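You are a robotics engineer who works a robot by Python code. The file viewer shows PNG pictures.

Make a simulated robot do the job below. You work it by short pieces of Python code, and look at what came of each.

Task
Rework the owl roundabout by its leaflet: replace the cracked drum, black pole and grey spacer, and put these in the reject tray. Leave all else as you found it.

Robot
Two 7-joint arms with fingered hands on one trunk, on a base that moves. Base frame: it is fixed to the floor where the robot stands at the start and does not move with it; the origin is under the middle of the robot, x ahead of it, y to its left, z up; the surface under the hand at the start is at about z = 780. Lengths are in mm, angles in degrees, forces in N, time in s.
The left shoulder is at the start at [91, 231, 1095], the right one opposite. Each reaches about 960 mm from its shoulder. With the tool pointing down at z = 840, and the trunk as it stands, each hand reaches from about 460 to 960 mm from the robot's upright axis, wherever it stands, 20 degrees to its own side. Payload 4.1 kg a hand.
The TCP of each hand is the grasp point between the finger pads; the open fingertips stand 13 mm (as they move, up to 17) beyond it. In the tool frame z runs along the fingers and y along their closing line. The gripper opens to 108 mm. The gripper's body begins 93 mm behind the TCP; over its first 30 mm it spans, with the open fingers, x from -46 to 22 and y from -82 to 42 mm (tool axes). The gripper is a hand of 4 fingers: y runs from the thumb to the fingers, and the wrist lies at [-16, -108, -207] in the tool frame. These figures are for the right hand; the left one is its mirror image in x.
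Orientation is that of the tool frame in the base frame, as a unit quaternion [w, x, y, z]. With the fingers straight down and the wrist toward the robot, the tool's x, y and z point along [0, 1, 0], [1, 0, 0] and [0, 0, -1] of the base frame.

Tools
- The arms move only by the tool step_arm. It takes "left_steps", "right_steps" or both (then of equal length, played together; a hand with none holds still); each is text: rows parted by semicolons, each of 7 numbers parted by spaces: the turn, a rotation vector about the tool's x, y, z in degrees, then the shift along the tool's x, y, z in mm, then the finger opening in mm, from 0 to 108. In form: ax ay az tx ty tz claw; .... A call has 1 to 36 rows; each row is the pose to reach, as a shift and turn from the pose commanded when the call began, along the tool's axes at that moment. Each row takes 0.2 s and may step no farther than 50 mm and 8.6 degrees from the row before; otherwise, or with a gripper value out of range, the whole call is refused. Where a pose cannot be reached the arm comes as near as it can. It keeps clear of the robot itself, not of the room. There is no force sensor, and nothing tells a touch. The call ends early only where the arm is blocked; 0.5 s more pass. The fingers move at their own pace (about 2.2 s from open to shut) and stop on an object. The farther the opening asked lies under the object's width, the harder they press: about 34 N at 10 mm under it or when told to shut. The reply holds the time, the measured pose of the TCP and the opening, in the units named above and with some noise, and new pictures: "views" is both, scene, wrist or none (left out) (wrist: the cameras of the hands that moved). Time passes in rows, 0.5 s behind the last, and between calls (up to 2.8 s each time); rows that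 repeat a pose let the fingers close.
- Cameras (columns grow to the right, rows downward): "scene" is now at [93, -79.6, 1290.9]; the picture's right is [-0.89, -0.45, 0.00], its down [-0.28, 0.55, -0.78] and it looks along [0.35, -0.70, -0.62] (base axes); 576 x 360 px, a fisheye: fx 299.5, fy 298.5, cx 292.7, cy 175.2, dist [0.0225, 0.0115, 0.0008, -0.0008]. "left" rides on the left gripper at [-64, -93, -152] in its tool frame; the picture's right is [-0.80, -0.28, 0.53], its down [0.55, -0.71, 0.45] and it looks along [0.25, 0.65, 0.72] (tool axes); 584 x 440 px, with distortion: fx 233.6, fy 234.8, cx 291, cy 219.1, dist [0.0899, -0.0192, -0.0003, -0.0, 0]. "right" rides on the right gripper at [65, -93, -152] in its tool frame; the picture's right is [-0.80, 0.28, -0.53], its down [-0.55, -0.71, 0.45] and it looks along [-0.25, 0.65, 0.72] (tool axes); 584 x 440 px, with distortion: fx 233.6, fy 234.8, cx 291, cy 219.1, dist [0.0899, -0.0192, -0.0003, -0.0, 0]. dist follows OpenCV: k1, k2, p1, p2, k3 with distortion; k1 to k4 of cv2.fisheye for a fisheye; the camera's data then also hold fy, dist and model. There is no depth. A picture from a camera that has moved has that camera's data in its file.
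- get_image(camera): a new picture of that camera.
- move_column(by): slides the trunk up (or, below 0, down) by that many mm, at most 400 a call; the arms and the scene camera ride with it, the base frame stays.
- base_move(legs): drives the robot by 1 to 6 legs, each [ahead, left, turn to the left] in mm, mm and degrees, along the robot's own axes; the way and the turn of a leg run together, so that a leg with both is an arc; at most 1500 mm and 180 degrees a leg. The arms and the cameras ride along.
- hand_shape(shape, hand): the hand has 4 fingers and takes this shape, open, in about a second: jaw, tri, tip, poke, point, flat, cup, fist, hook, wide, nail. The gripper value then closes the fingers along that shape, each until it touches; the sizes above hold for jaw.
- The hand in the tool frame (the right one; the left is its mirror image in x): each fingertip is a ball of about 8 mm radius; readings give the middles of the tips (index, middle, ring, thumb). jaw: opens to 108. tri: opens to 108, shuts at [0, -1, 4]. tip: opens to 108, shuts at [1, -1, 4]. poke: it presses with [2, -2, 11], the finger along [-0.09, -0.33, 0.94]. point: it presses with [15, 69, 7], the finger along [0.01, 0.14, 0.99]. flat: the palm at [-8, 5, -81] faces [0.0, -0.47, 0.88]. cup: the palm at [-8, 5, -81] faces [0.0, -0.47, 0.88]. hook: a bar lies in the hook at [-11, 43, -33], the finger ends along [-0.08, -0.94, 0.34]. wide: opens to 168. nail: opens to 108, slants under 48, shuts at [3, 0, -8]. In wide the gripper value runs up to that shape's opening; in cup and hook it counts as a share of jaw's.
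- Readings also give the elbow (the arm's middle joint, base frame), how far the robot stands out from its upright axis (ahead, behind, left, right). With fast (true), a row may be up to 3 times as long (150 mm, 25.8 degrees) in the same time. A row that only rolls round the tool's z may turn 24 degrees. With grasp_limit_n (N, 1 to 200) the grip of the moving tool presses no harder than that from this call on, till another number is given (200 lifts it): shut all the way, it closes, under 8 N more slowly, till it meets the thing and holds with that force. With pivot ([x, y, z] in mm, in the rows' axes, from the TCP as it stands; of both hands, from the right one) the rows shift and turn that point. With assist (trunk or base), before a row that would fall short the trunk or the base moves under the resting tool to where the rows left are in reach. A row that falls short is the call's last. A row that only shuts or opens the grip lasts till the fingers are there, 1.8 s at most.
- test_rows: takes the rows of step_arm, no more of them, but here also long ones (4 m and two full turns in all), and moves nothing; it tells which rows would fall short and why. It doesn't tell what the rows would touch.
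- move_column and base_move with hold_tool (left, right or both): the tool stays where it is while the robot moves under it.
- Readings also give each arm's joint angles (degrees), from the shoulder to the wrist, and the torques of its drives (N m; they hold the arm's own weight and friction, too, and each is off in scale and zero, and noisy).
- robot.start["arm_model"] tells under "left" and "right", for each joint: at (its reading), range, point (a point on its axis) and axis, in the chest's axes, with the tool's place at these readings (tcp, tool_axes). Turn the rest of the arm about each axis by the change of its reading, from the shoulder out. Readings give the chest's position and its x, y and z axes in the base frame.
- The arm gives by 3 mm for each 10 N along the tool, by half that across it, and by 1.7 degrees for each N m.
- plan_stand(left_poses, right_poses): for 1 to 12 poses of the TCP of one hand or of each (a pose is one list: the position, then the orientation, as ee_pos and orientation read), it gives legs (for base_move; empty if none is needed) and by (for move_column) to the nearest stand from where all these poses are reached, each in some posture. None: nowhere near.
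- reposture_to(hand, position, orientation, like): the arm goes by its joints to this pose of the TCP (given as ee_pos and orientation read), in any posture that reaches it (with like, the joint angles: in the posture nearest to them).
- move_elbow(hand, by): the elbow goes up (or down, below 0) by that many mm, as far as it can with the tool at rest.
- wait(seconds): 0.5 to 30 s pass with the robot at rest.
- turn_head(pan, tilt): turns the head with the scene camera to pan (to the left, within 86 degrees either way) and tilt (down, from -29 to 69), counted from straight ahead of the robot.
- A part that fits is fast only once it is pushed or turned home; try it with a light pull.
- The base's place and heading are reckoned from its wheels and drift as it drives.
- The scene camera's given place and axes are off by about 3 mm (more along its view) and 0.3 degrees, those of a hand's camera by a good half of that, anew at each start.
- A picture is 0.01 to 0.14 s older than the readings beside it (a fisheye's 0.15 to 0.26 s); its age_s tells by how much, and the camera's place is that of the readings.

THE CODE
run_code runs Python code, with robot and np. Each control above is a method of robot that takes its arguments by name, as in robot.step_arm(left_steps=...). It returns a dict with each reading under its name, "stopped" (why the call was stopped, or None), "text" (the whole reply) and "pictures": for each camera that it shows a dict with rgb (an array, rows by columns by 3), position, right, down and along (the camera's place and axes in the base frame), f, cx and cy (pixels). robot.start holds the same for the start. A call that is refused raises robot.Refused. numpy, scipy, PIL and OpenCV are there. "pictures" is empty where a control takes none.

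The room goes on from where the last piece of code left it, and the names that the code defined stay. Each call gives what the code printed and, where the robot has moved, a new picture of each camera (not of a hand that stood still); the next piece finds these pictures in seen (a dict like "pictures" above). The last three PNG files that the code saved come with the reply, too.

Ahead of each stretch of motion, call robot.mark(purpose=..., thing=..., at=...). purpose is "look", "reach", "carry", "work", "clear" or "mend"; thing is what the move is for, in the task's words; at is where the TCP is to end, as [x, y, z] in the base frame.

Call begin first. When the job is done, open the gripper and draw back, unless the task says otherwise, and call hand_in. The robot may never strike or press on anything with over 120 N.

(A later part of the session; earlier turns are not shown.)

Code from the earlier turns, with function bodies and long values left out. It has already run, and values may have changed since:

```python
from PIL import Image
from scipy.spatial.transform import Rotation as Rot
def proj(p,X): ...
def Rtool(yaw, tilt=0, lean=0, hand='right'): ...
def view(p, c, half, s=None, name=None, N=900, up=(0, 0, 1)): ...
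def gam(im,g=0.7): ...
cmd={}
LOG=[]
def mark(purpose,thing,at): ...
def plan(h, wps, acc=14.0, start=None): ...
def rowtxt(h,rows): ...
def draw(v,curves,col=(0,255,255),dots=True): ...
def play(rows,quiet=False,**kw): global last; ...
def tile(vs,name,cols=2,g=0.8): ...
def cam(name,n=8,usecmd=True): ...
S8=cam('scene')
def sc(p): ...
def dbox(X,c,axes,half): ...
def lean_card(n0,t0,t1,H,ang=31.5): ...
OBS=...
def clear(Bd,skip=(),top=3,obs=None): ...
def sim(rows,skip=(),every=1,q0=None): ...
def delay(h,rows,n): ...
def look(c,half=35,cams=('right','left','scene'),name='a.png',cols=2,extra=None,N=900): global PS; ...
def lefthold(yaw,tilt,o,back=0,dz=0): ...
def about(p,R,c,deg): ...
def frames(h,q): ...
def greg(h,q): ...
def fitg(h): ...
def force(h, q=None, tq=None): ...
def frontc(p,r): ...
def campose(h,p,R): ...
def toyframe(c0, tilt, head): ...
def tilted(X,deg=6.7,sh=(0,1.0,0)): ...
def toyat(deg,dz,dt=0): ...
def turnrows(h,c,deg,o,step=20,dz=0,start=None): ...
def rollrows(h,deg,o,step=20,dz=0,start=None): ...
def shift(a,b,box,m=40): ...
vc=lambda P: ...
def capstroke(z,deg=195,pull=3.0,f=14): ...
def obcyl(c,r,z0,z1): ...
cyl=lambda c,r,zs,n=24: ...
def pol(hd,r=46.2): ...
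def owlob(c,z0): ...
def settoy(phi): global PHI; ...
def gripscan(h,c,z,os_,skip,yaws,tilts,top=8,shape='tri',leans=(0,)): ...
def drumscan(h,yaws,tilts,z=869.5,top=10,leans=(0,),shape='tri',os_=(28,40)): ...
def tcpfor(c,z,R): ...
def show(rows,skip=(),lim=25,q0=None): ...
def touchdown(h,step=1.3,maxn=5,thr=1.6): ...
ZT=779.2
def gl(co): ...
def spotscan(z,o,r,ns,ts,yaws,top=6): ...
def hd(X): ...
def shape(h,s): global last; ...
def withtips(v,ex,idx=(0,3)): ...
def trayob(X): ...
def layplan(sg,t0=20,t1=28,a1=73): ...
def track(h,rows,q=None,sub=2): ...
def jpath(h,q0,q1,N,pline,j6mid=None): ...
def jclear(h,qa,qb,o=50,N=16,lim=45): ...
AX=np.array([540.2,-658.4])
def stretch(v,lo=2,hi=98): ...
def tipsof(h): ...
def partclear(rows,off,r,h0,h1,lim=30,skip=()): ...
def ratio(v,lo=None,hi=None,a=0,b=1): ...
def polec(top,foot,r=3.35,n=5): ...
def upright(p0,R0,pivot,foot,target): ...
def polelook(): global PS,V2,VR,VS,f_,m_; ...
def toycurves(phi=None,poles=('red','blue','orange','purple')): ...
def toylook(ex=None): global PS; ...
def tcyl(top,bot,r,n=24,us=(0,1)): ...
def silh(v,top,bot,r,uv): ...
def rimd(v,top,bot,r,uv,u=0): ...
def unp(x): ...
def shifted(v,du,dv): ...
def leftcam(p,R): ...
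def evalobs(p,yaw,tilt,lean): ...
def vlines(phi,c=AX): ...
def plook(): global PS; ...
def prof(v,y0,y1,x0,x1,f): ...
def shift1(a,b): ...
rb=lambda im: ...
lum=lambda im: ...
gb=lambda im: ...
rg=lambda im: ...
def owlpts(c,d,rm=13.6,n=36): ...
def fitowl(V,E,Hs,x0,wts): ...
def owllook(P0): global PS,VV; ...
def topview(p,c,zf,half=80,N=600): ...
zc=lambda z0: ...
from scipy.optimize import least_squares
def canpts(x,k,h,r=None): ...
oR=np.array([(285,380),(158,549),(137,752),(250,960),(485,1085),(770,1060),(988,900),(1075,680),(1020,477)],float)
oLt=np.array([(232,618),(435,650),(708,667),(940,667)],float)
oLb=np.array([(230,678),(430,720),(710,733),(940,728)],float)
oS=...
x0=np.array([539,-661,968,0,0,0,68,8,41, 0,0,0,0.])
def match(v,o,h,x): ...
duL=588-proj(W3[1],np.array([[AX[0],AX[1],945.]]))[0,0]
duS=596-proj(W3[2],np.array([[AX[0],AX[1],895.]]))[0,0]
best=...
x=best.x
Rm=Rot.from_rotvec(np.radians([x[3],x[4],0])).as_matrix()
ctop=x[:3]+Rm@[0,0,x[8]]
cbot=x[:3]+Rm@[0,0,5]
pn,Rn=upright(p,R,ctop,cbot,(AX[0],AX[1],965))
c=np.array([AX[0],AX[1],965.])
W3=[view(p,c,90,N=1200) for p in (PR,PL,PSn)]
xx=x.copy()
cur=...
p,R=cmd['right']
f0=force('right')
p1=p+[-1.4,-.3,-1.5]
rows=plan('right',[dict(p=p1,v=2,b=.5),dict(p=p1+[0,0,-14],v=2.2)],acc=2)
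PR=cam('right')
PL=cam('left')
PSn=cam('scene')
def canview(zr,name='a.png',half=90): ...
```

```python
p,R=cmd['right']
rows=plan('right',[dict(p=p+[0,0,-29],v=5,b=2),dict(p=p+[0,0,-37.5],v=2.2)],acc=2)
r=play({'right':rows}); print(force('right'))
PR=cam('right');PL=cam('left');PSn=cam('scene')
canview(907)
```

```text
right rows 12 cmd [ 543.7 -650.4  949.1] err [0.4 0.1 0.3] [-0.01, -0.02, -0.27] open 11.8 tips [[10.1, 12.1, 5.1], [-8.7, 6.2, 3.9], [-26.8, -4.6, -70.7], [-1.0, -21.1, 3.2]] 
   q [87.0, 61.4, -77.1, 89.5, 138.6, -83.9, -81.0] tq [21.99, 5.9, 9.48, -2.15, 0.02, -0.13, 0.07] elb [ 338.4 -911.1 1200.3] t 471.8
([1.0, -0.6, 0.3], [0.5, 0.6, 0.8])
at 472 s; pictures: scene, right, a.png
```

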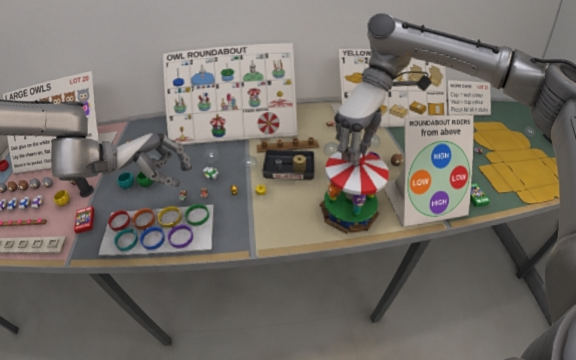

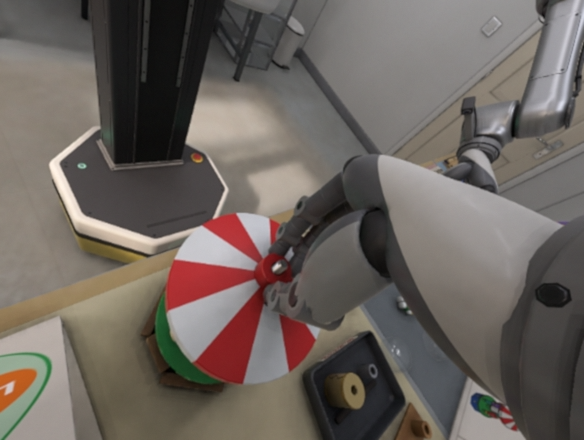

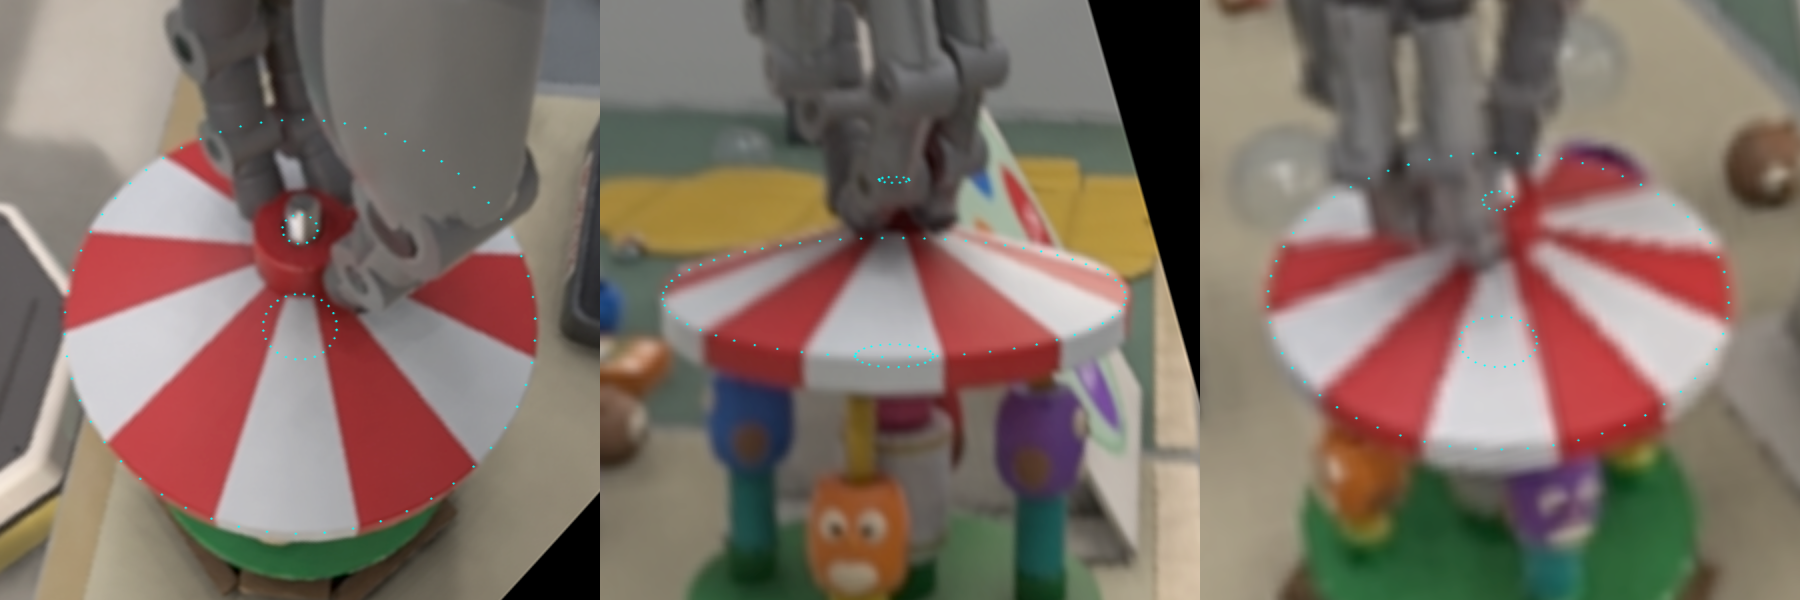

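```python
p,R=cmd['right']
play({'right':[(p+[0,0,-.7],R,0),(p+[0,0,-1.4],R,0)]}); print(force('right'))
mark('clear','canopy',(p[0],p[1],992))
p,R=cmd['right']
rows=[(p,R,22),(p,R,38)]
play({'right':rows},quiet=True)
rows=plan('right',[dict(p=(543,-652,992),v=18,o=38)],acc=10)
r=play({'right':rows})
PR=cam('right');PL=cam('left');PSn=cam('scene')
canview(906)
c=(AX[0],AX[1],900)
tile([view(sc(S8),c,110),view(PSn,c,110)],'b.png',2)
CP=np.array([635,-452.])
tile([draw(view(pp,(635,-452,790),30),cyl(CP,13.3,[ZT,ZT+15])+cyl(CP,3,[ZT+24],10)) for pp in (PL,PSn)],'c.png',2)
```

```text
right rows 2 cmd [ 543.7 -650.4  947.7] err [ 0.5 -0.1 -0.2] [-0.01, -0.02, -0.27] open 12.5 tips [[8.5, 11.4, 4.2], [-9.1, 6.6, 4.0], [-26.8, -4.6, -70.7], [-1.1, -20.1, 2.6]] 
   q [86.8, 61.3, -77.1, 89.5, 138.5, -83.7, -81.1] tq [21.66, 5.7, 9.03, -2.36, -0.11, -0.07, -0.01] elb [ 335.9 -908.3 1199.1] t 472.7
([0.5, -0.7, 1.4], [0.5, 0.6, 0.8])
right rows 5 cmd [ 543. -652.  992.] err [ 0.5  0.9 -0.4] [-0.01, -0.02, -0.38] open 39.4 tips [[9.6, 26.0, 4.2], [-8.6, 27.1, 3.9], [-26.9, -6.6, -60.4], [-2.1, -27.5, 3.5]] 
   q [89.4, 62.4, -74.6, 88.6, 140.3, -87.6, -78.7] tq [21.84, 6.22, 9.33, -2.69, -0.05, -0.19, 0.07] elb [ 332.2 -912.1 1217.4] t 475.9
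at 476 s; pictures: scene, right, a.png, b.png, c.png
```

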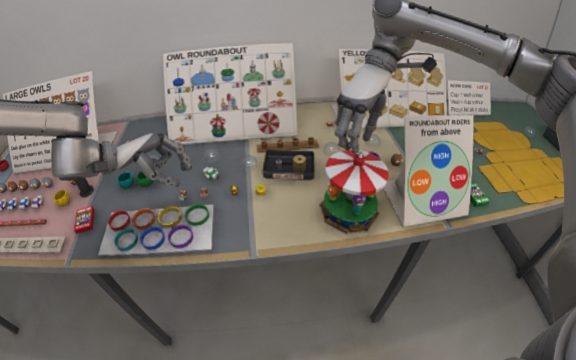

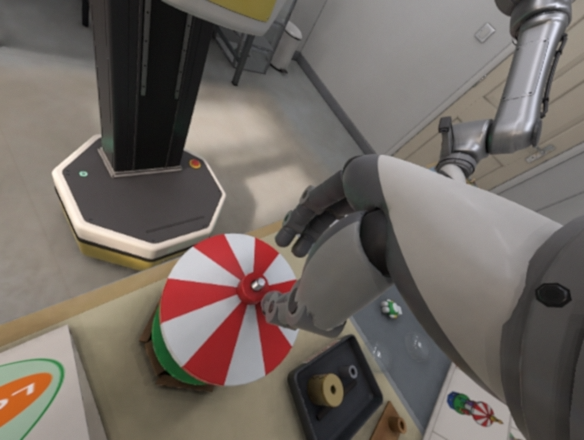

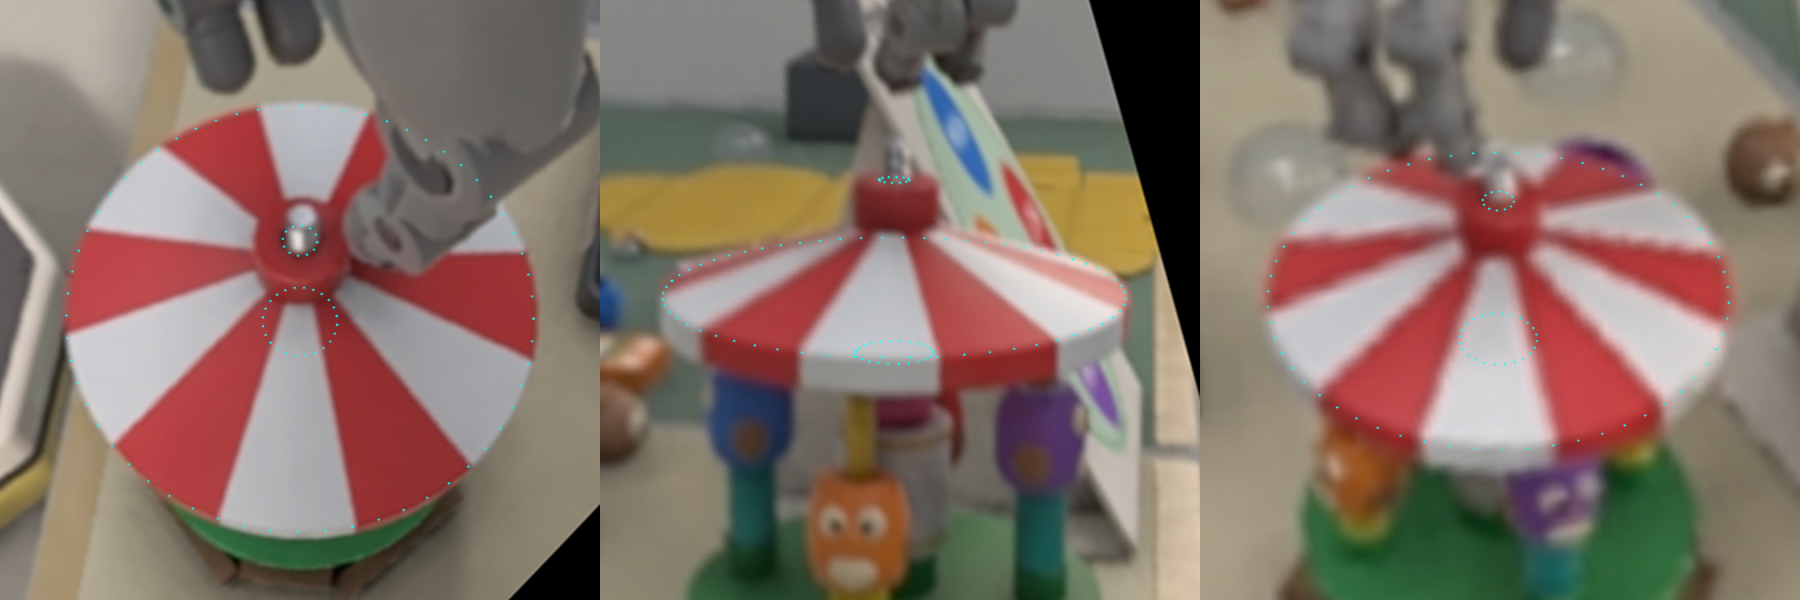

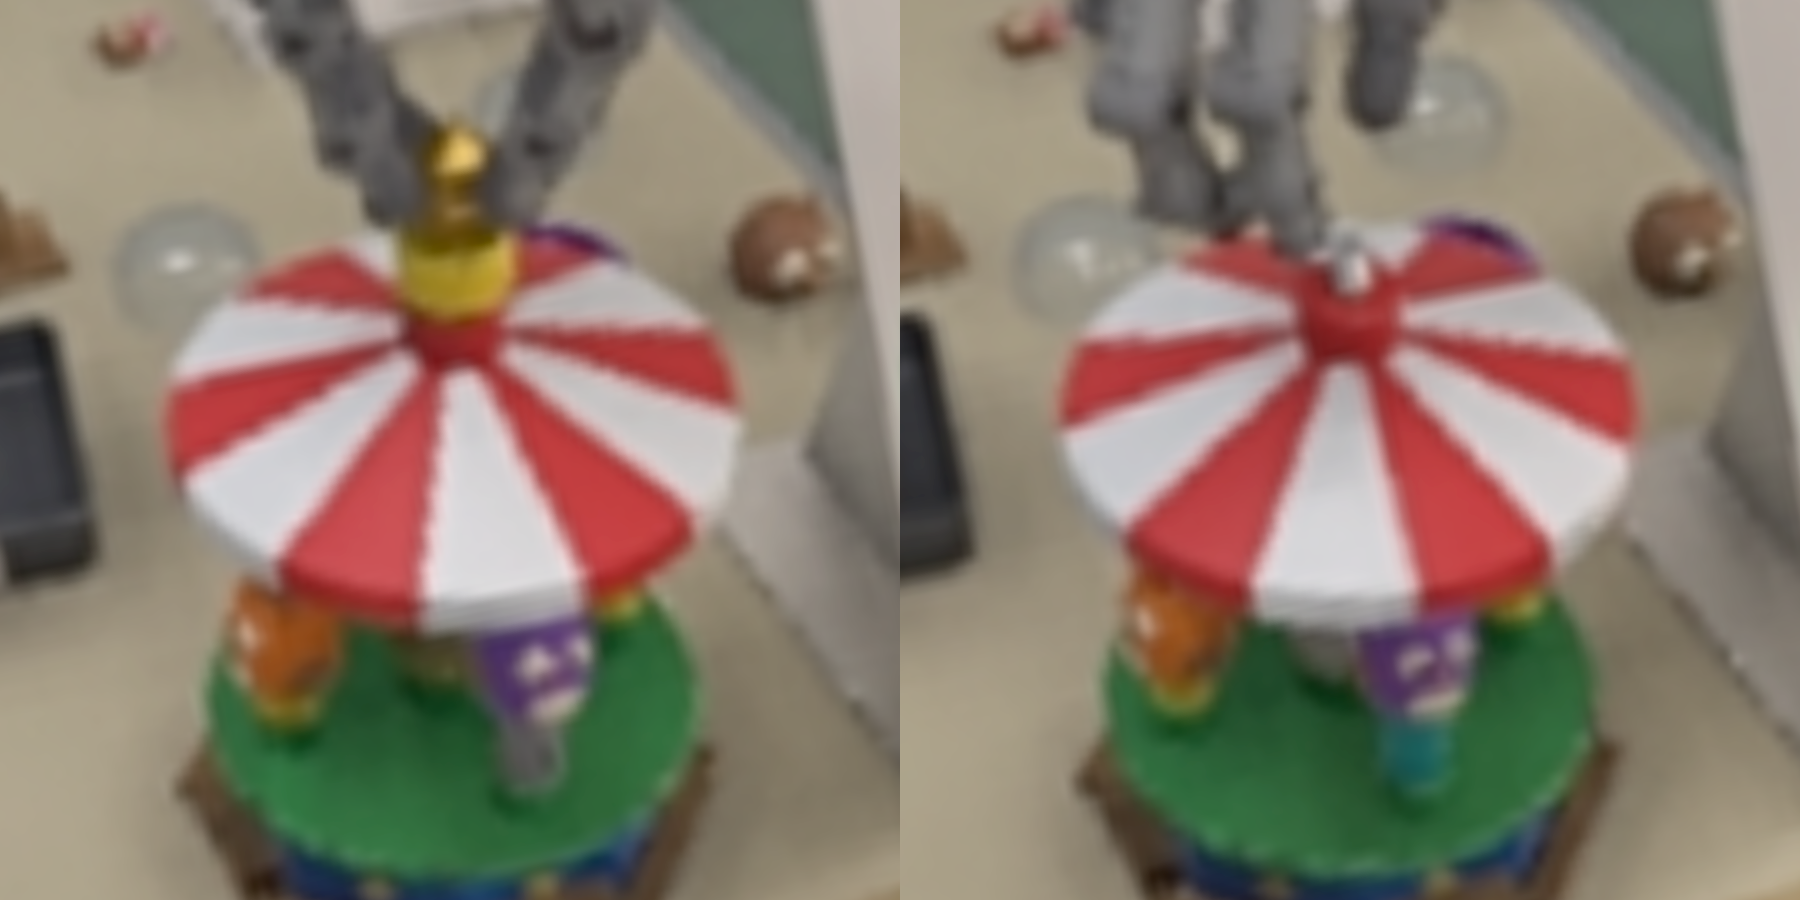

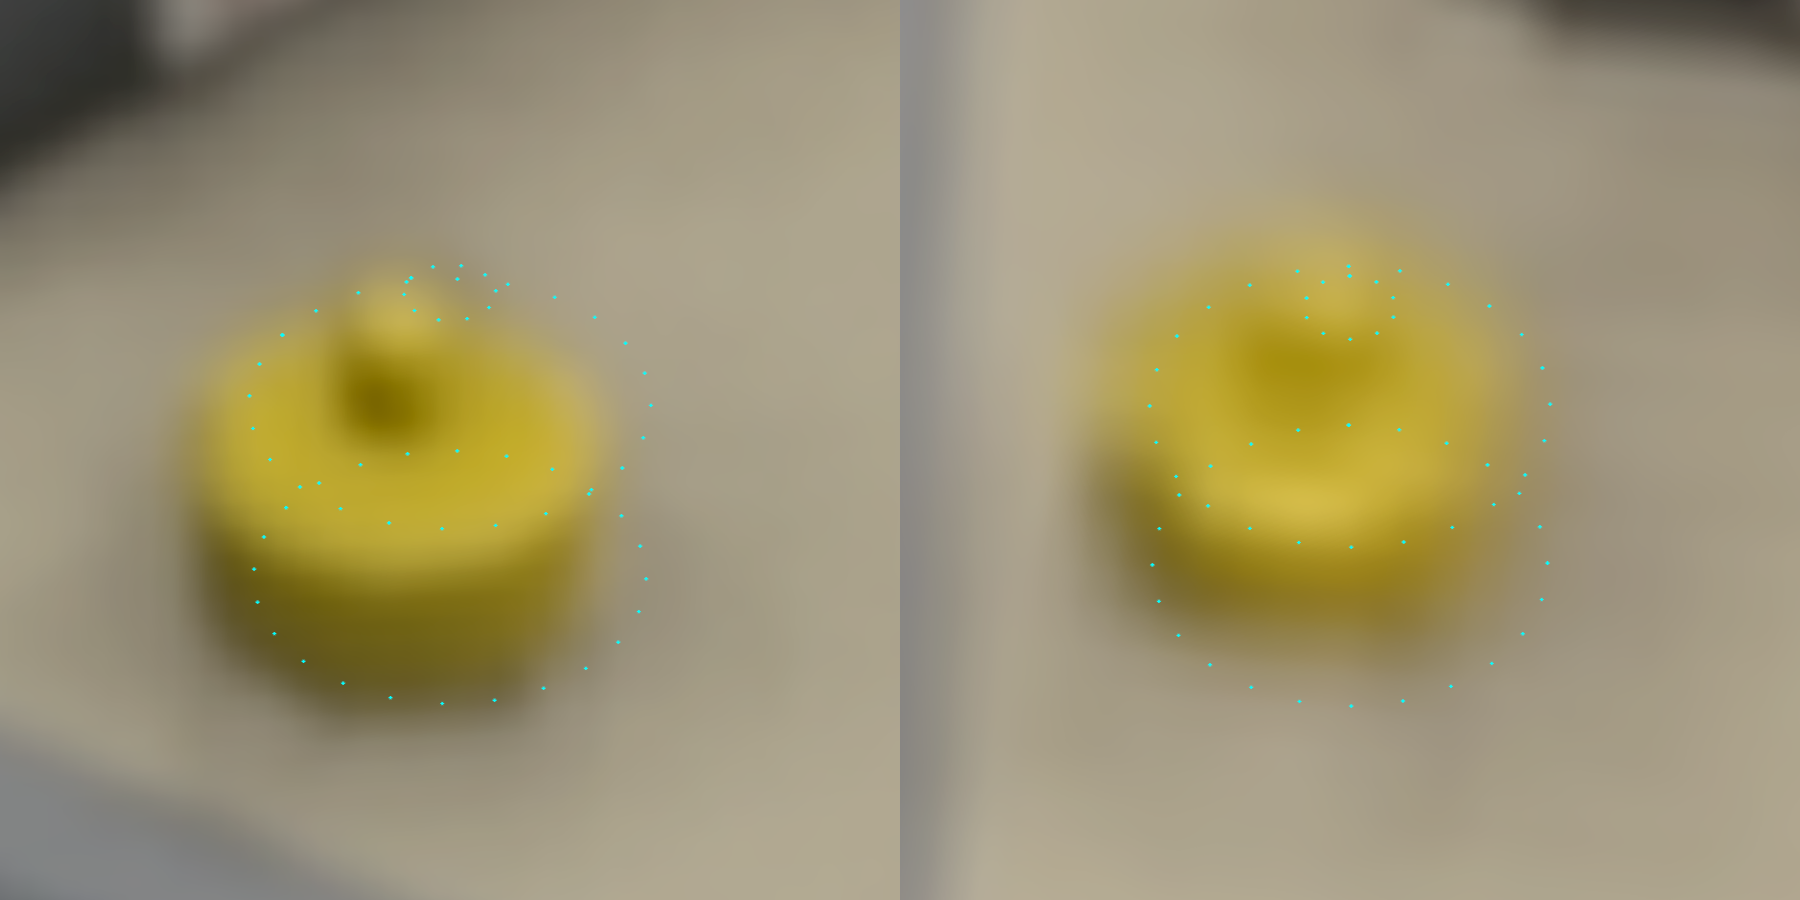

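```python
for l in LOG:
    if 108<l['t']<158 and l['h']=='right':
        R=l['cmd'][1]; print(l['cmd'][0].round(1),round(np.degrees(np.arctan2(R[1,1],R[0,1])),1),(l['p']-l['cmd'][0]).round(1),l['o'],l['tips'][[0,1,3]].round(1).tolist(),l['tq'][-1],round(l['t'],1))
rows=plan('right',[dict(p=(575,-570,995),R=Rtool(108),v=40,b=40,o=42),dict(p=(632,-462,900),R=Rtool(82),v=45,b=30),dict(p=(636.5,-449,828),R=Rtool(80),v=28,o=42)],acc=12)
print(len(rows)); show({'right':rows},lim=30)
```

```text
[ 540.5 -658.2  962.5] -30.0 [-2.2  0.2 -0.4] 35.9 [[9.5, 25.3, 4.1], [-9.6, 24.9, 4.2], [-1.4, -24.8, 3.3]] 0.02 109.9
[ 540.5 -658.2  962.5] -30.0 [ 0.6  0.  -0.8] 22.6 [[10.1, 18.3, 3.8], [-8.5, 17.9, 4.2], [-0.3, -17.5, 3.3]] 0.04 111.4
[ 540.5 -658.2  964. ] 150.0 [-0.1  1.3 -1.1] 21.2 [[9.7, 16.9, 3.8], [-9.7, 16.8, 3.9], [-0.3, -17.5, 3.3]] 0.11 114.5
[ 541.  -658.7  967.5] 150.0 [0.6 0.3 0. ] 21.1 [[9.0, 17.1, 4.0], [-9.7, 16.8, 3.9], [-0.2, -18.8, 3.7]] 0.09 115.6
[ 540.5 -658.2  963.5] -30.0 [-0.3 -0.6  0.7] 35.4 [[9.4, 25.2, 3.9], [-9.0, 25.0, 3.8], [-1.4, -25.0, 2.7]] 0.01 119.7
[ 540.5 -658.2  963.5] -30.0 [ 0.2 -0.9  0.6] 19.4 [[10.1, 15.9, 4.3], [-9.1, 17.6, 4.7], [-0.7, -18.7, 3.5]] -0.02 121.2
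[ 540.5 -658.2  969. ] 165.0 [ 1.1  0.9 -2.2] 18.1 [[9.2, 15.3, 4.2], [-9.1, 17.6, 4.7], [-0.7, -18.7, 3.5]] 0.11 124.9
[ 540.5 -658.2  964.5] -30.0 [-0.2  0.4 -0.4] 32.4 [[9.5, 24.6, 5.4], [-8.8, 24.2, 3.7], [-1.7, -26.5, 2.9]] 0.02 128.9
[ 540.5 -658.2  967.5] 165.0 [-0.1 -0.  -1.8] 18.9 [[10.2, 18.0, 3.5], [-9.8, 17.7, 4.4], [-0.8, -17.3, 2.7]] 0.05 132.8
[ 540.5 -658.2  965.3] -30.0 [ 0.3 -0.5 -1.1] 36.1 [[10.0, 24.9, 4.1], [-8.6, 25.2, 3.9], [-1.4, -25.1, 2.8]] 0.05 136.8
[ 540.5 -658.2  968.3] 165.0 [ 0.2  1.9 -0.4] 19.2 [[10.0, 16.2, 4.8], [-8.1, 14.3, 3.9], [-0.5, -19.2, 2.7]] 0.1 140.7
[ 540.5 -658.2  966. ] -30.0 [ 1.2  0.3 -0.9] 33.6 [[10.1, 23.2, 4.1], [-9.0, 24.9, 5.0], [-1.7, -25.6, 2.4]] 0.01 144.7
[ 540.5 -658.2  969. ] 165.0 [ 0.9 -0.7 -0.1] 16.9 [[10.4, 15.4, 3.8], [-8.6, 17.0, 5.1], [-1.0, -19.1, 3.0]] 0.06 148.4
[ 540.5 -658.2  992. ] 165.0 [ 1.8 -0.3  0.6] 18.2 [[9.3, 14.1, 4.7], [-8.6, 17.0, 5.1], [-1.0, -19.1, 3.0]] 0.04 149.9
[ 635.  -452.   793.6] 80.0 [-0.1  0.2 -1.6] 17.8 [[10.4, 15.1, 4.4], [-8.6, 17.0, 5.1], [-1.0, -19.1, 3.0]] 0.11 155.0
[ 635.  -452.   792.2] 80.0 [-0.1  0.3 -0.4] 18.1 [[10.4, 15.1, 4.4], [-8.6, 17.0, 5.1], [-1.0, -19.1, 3.0]] 0.05 155.7
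[ 635.  -452.   792.2] 80.0 [-1.1 -0.7 -0.1] 38.4 [[9.3, 21.9, 2.8], [-9.6, 26.8, 2.5], [-0.9, -24.1, 1.8]] 0.11 157.4
12
rows 12 arm-arm (109.7, 'indextip', 'index', 8)
  right [('cap', 13.5, 'thumbtip', 11), ('axle', 23.9, 'thumbtip', 0), ('finial', 24.1, 'indextip', 11), ] q [ 89.8  39.6 -94.6  86.8 115.9 -35.3 -28.9] elb [ 411.2 -785.8 1164.4]
at 476 s; pictures: none, as the robot has not moved
```

```python
mark('reach','yellow cap',(636.5,-449,793))
r=play({'right':rows})
PR=cam('right');PL=cam('left');PSn=cam('scene')
CP=np.array([636.5,-449.])
V3=[view(pp,(636.5,-449,792),40) for pp in (PR,PL,PSn)]
tile([draw(v,cyl(CP,13.3,[ZT,ZT+15])+cyl(CP,3,[ZT+24],10)) for v in V3],'a.png',3)
```

```text
right rows 12 cmd [ 636.5 -449.   828. ] err [-1.8  0.1  1.3] [-0.23, 0.23, 0.21] open 43.0 tips [[9.0, 29.0, 3.5], [-9.1, 28.9, 3.6], [-26.9, -6.6, -60.4], [-1.4, -28.8, 2.2]] 
   q [90.3, 39.6, -95.4, 86.9, 116.6, -35.1, -29.4] tq [24.71, 7.18, 9.15, -2.57, -0.77, 0.53, 0.06] elb [ 409.1 -785.2 1168.2] t 479.0
at 479 s; pictures: scene, right, a.png
```

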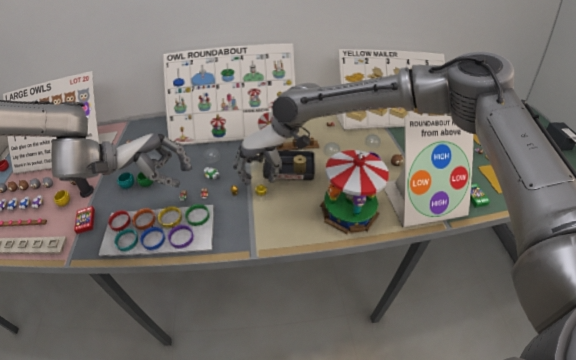

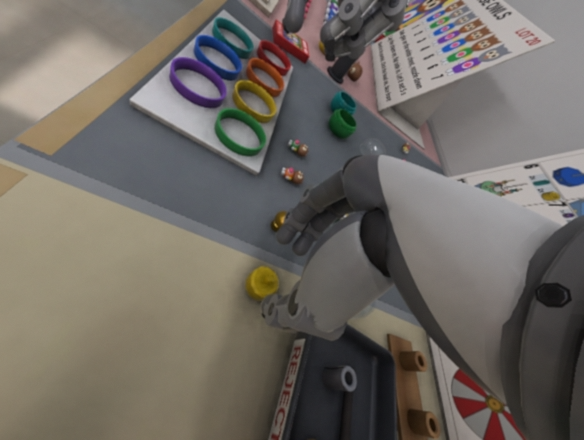

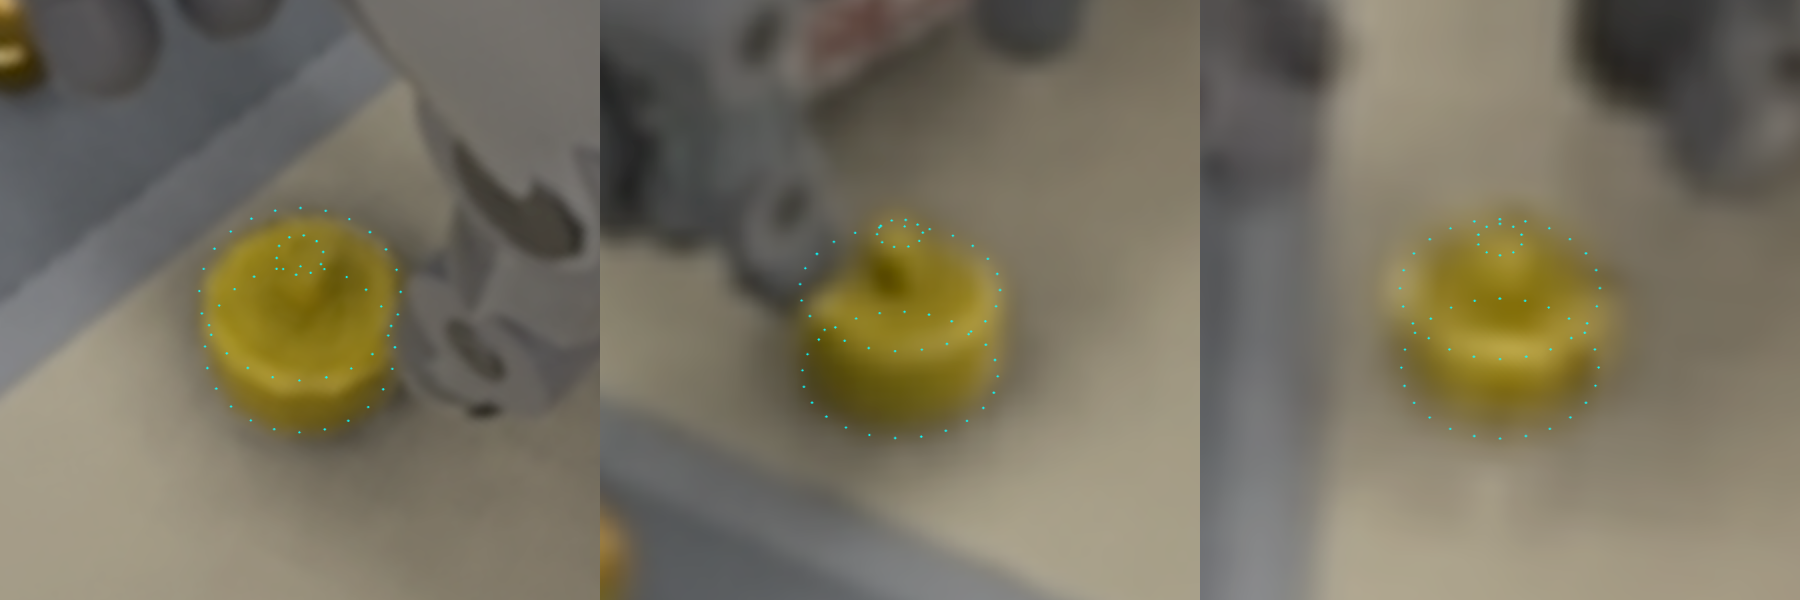

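```python
rows=plan('right',[dict(p=(636.8,-449,791.8),v=12,o=35)],acc=6)
rows+= [(rows[-1][0],rows[-1][1],0)]
r=play({'right':rows},grasp_limit_n=8)
OBS.pop('cap',None)
PR=cam('right');PL=cam('left');PSn=cam('scene')
V3=[view(pp,(636.5,-449,790),30) for pp in (PR,PL,PSn)]
tile([draw(v,cyl(cmd['right'][0],13.3,[ZT,ZT+14])+cyl(cmd['right'][0],3,[ZT+23],10)) for v in V3],'a.png',3)
print(force('right'))
R2=Rtool(165)
rows=plan('right',[dict(p=(636.8,-449,805),v=6,b=5),dict(p=(630,-470,930),R=Rtool(90),v=30,b=40),dict(p=(590,-560,1000),R=Rtool(130),v=40,b=40),dict(p=(540.5,-658,1000),R=R2,v=35,b=8),dict(p=(540.5,-658,980),v=8)],acc=9)
print(len(rows)); show({'right':rows},lim=30)
print(robot.test_rows(right_steps=rowtxt('right',rows))['text'])
```

```text
right rows 7 cmd [ 636.8 -449.   791.8] err [0.2 1.9 2.1] [-0.0, 0.11, 0.32] open 17.7 tips [[10.4, 17.6, 4.2], [-9.3, 17.3, 4.8], [-26.9, -6.6, -60.4], [-0.7, -20.3, 4.0]] 
   q [87.3, 37.6, -96.1, 84.6, 115.7, -33.1, -31.3] tq [20.55, 7.47, 5.92, -2.0, -0.75, -0.45, -0.05] elb [ 410.  -775.6 1148.3] t 481.3
([0.7, 2.5, 6.0], [0.5, 0.5, 0.8])
24
rows 24 arm-arm (114.4, 'indextip', 'palm', 2)
  right [('table', 4.5, 'thumbtip', 0), ('axle', 8.2, 'thumbtip', 23), ('finial', 24.3, 'index', 0), ] q [  88.6   53.9  -71.8   84.8  133.7 -108.3 -108.3] elb [ 370.1 -868.2 1196.1]
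every row is in reach
right fingertips at the last pose, as now bent (base frame): [[372.0, -757.0, 975.0], [380.0, -740.0, 975.0], [411.0, -735.0, 1040.0], [410.0, -764.0, 976.0]]
at 481 s; pictures: scene, right, a.png
```

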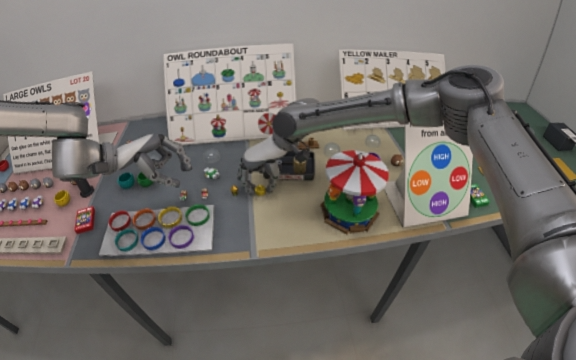

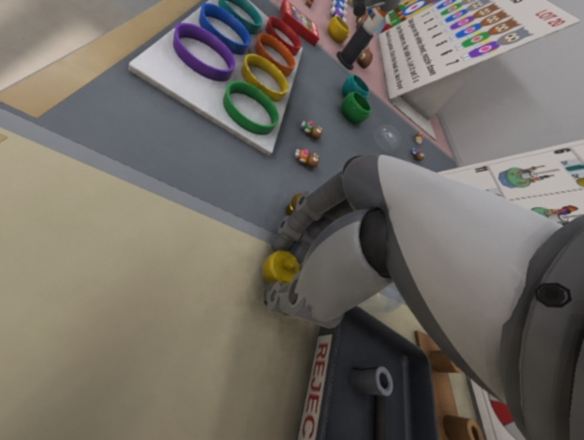

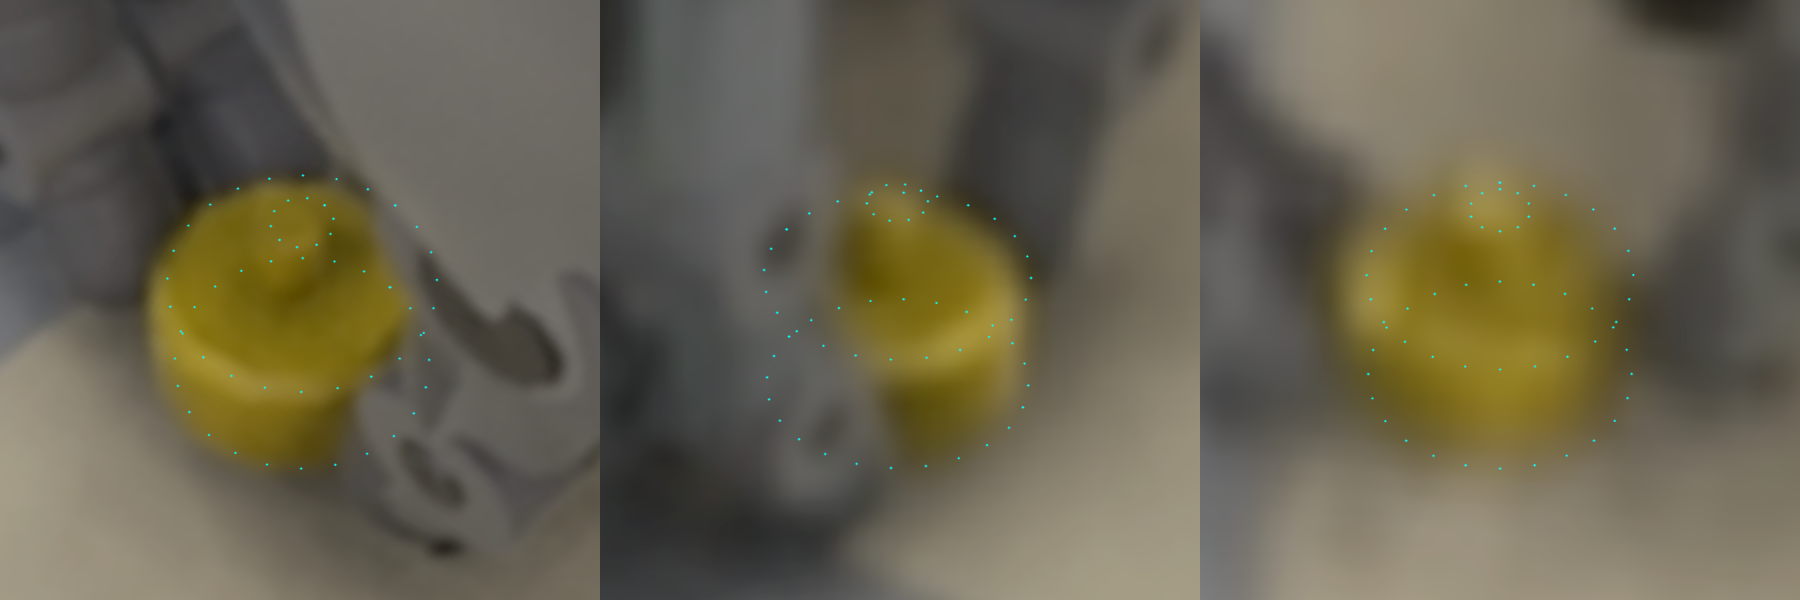

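```python
mark('carry','yellow cap',(540.5,-658,969))
r=play({'right':rows})
PR=cam('right');PL=cam('left');PSn=cam('scene')
c=np.array([AX[0],AX[1],968.])
VV=[view(pp,c,30) for pp in (PR,PL,PSn)]
tile([draw(v,cyl(AX,13.3,[965.5,979.5])+cyl(AX,3,[988.5],10)+cyl(AX,4,[961],12)+cyl(AX,12.7,[948])) for v in VV],'a.png',3)
```

```text
right rows 24 cmd [ 540.5 -658.   980. ] err [ 0.1 -1.1  0.1] [0.08, 0.08, -0.23] open 18.1 tips [[10.6, 15.8, 4.3], [-9.3, 17.3, 4.8], [-26.6, -4.6, -71.5], [-1.1, -18.8, 3.2]] 
   q [88.0, 54.1, -71.2, 85.3, 133.3, -108.4, -107.9] tq [23.49, 6.92, 9.08, -1.56, -0.26, -0.37, 0.07] elb [ 363.8 -867.5 1198.3] t 486.6
at 487 s; pictures: scene, right, a.png
```

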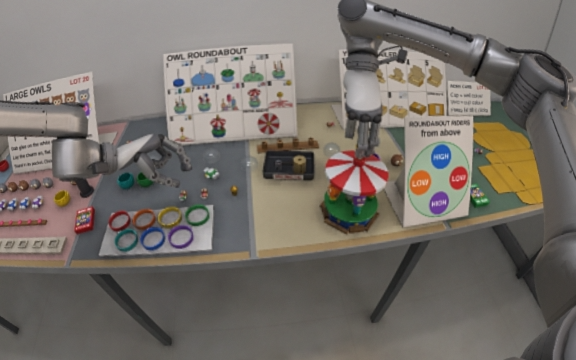

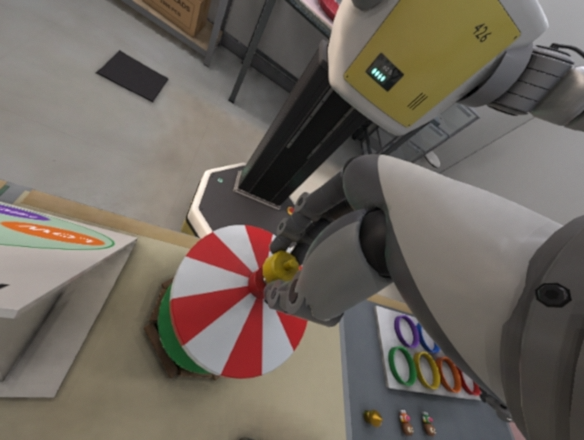

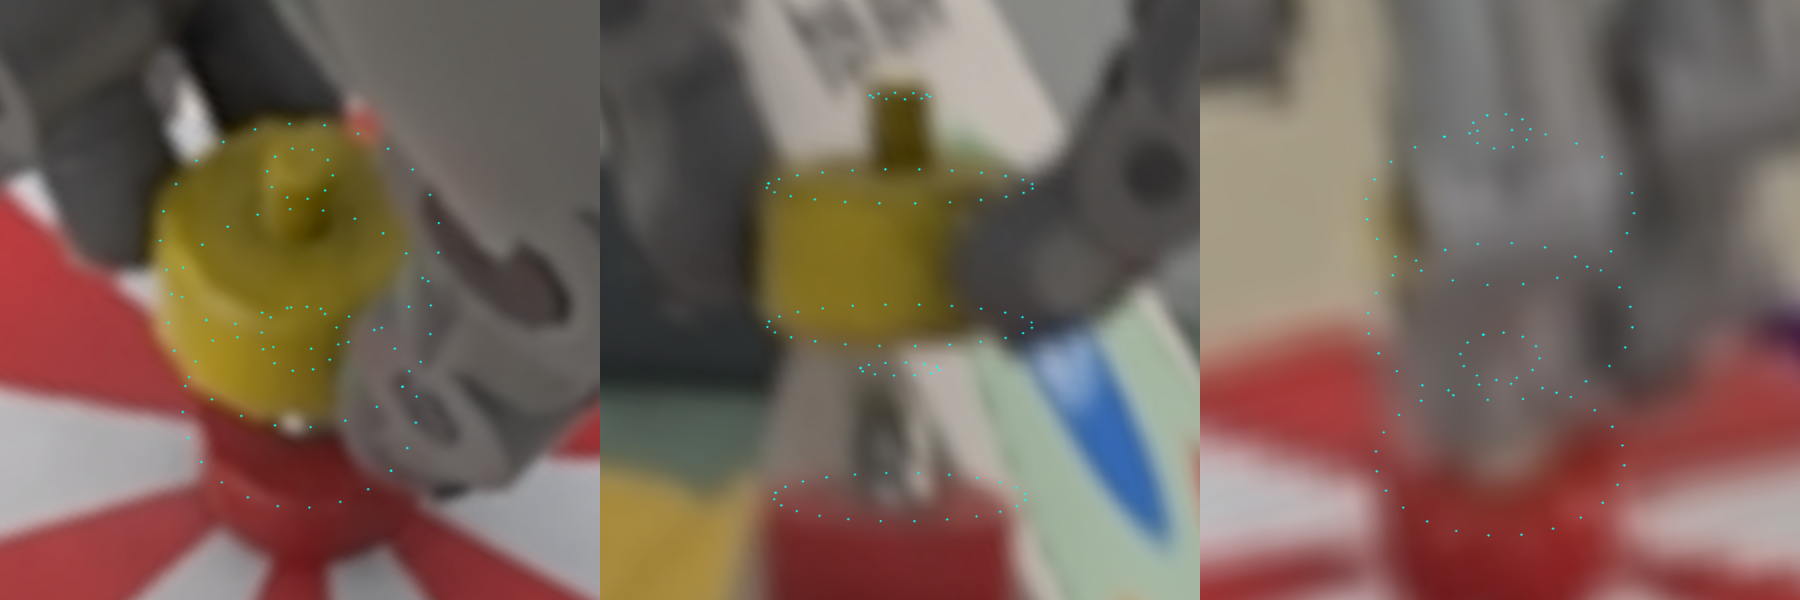

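```python
PR=cam('right',16);PL=cam('left',16)
VV=[view(pp,c,30) for pp in (PR,PL)]
def vl(v,us):
    im=np.ascontiguousarray(gam(v['rgb'],.7).copy())
    for u in us: im[::6,u]=(0,255,255)
    return im
tile([vl(v,[450]) for v in VV],'a.png',2,g=1)
v=view(PR,(AX[0],AX[1],915),90,N=1200)
tile([draw(v,cyl(AX,68.7,[914.7],90)+cyl(AX,12.7,[934,948]))],'b.png',1)
```

```text
at 487 s; pictures: a.png, b.png
```

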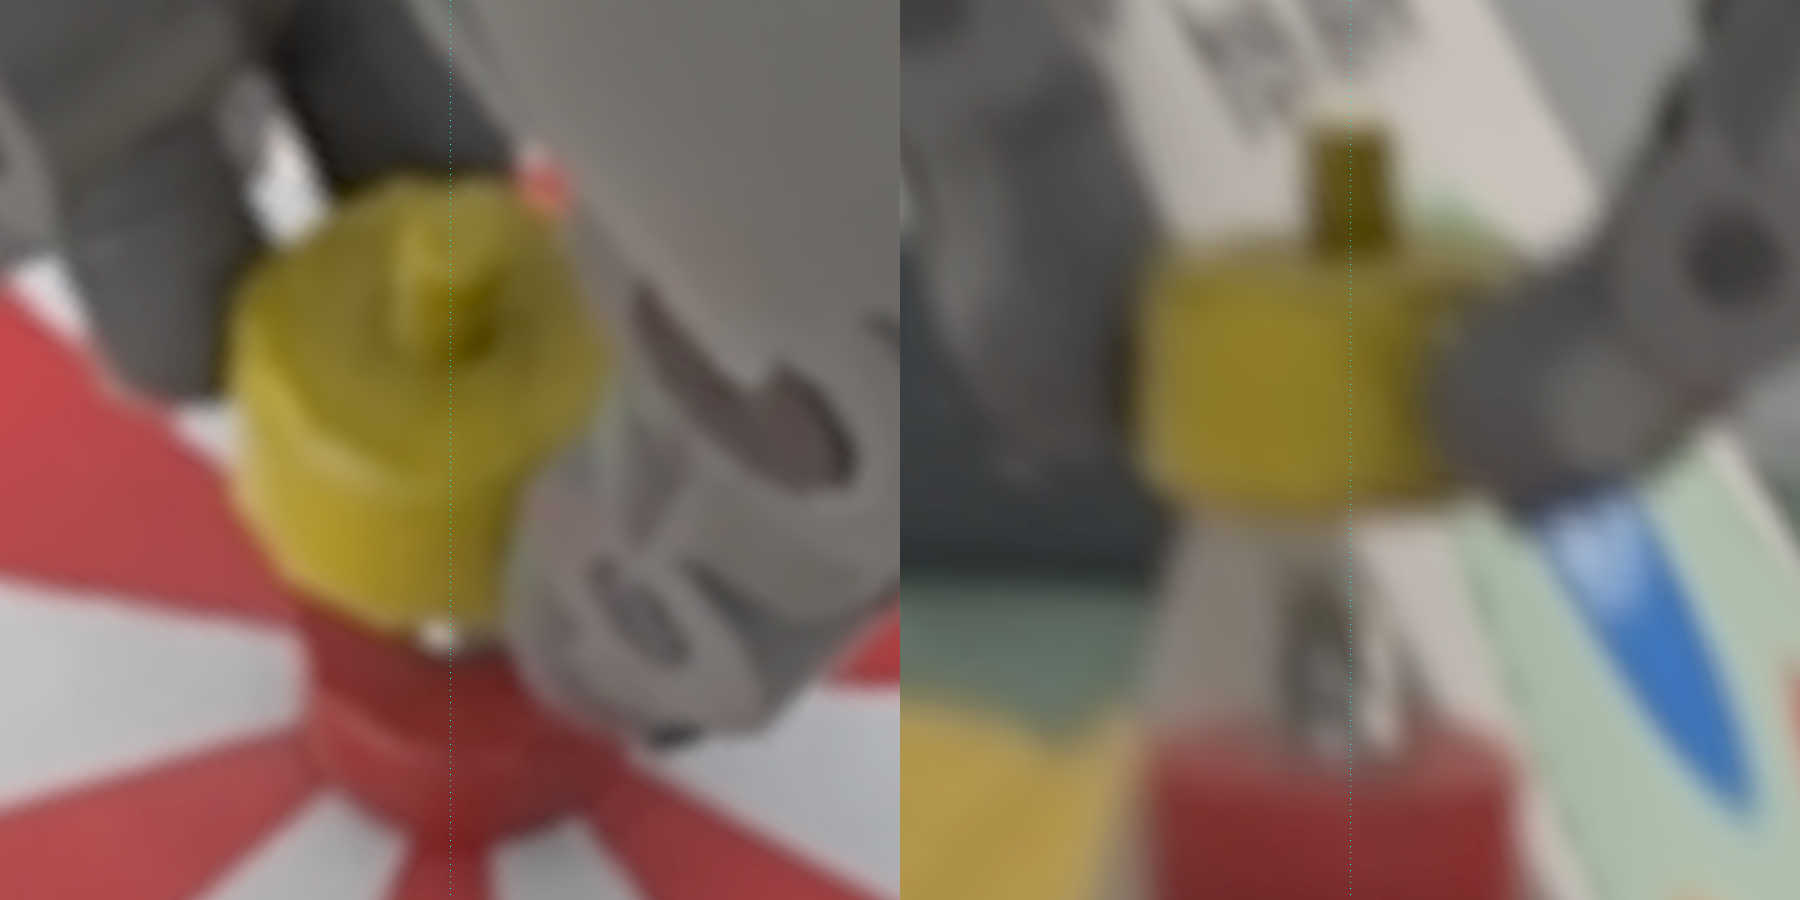

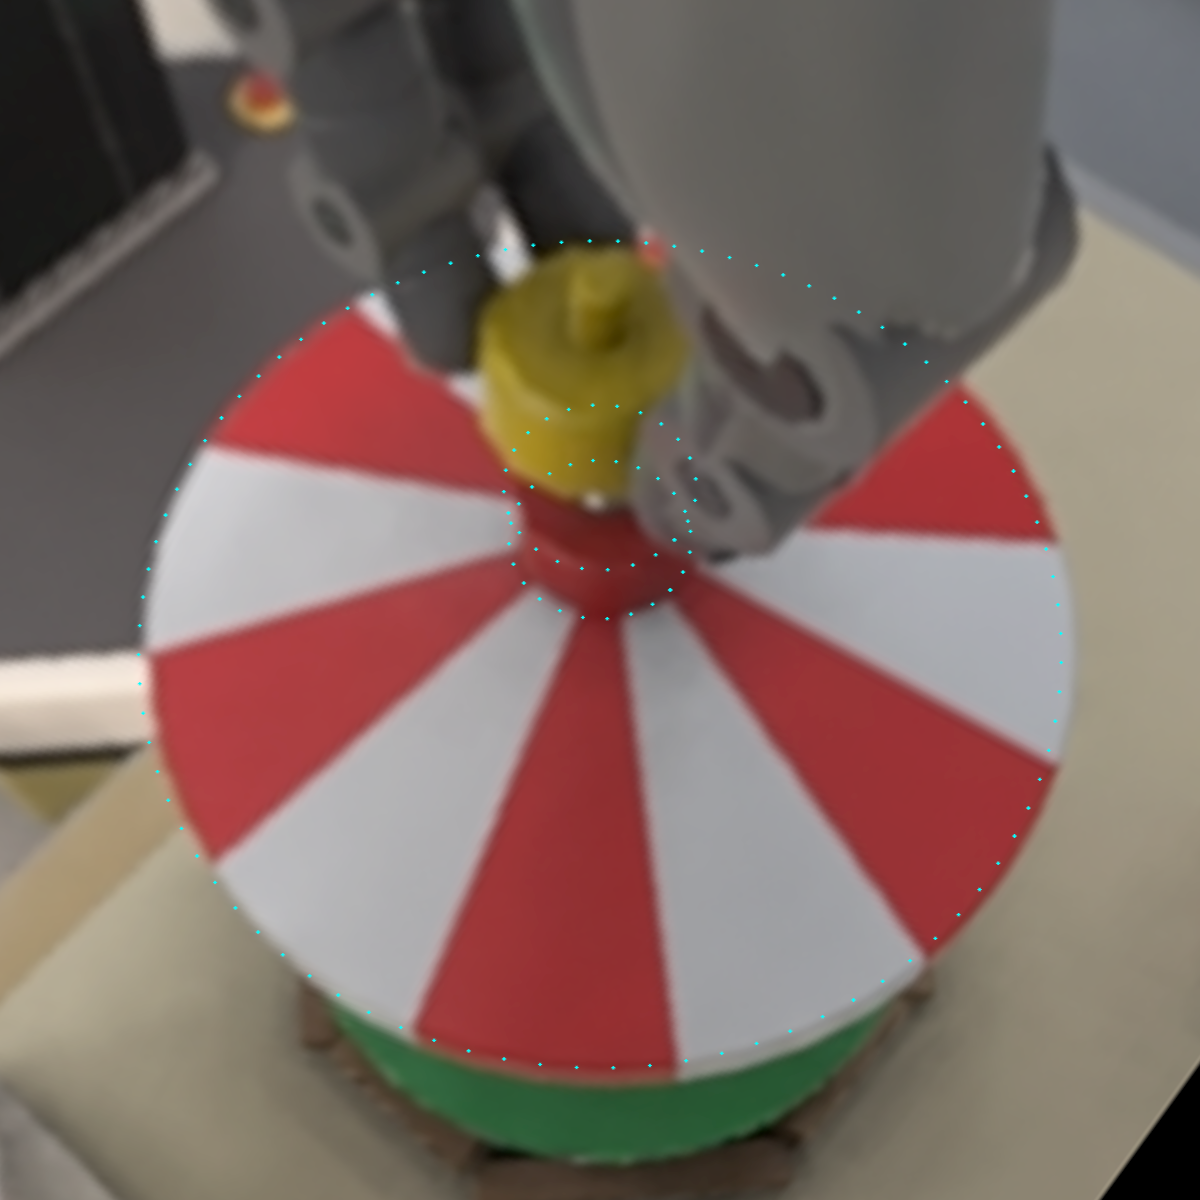

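```python
p,R=cmd['right']
rows=plan('right',[dict(p=p+[.8,2.1,-3],v=2)],acc=2)
r=play({'right':rows})
PR=cam('right',16);PL=cam('left',16)
c=np.array([AX[0],AX[1],964.])
VV=[view(pp,c,30) for pp in (PR,PL)]
tile([vl(v,[450]) for v in VV],'a.png',2,g=1)
v=view(PR,(AX[0],AX[1],915),90,N=1200)
tile([draw(v,cyl(AX,68.7,[914.7],90)+cyl(AX,12.7,[934,948])+cyl(AX,14,[962.5,976]))],'b.png',1)
```

```text
right rows 3 cmd [ 541.3 -655.9  977. ] err [ 0.3 -0.4  0.7] [0.08, 0.08, -0.23] open 18.3 tips [[10.6, 15.8, 4.3], [-9.1, 17.0, 4.4], [-26.6, -4.6, -71.5], [-1.1, -18.8, 3.2]] 
   q [87.9, 53.8, -71.2, 85.1, 133.1, -108.1, -107.9] tq [23.6, 6.88, 8.9, -1.69, -0.31, -0.46, 0.02] elb [ 367.9 -868.1 1197.3] t 487.7
at 488 s; pictures: scene, a.png, b.png
```

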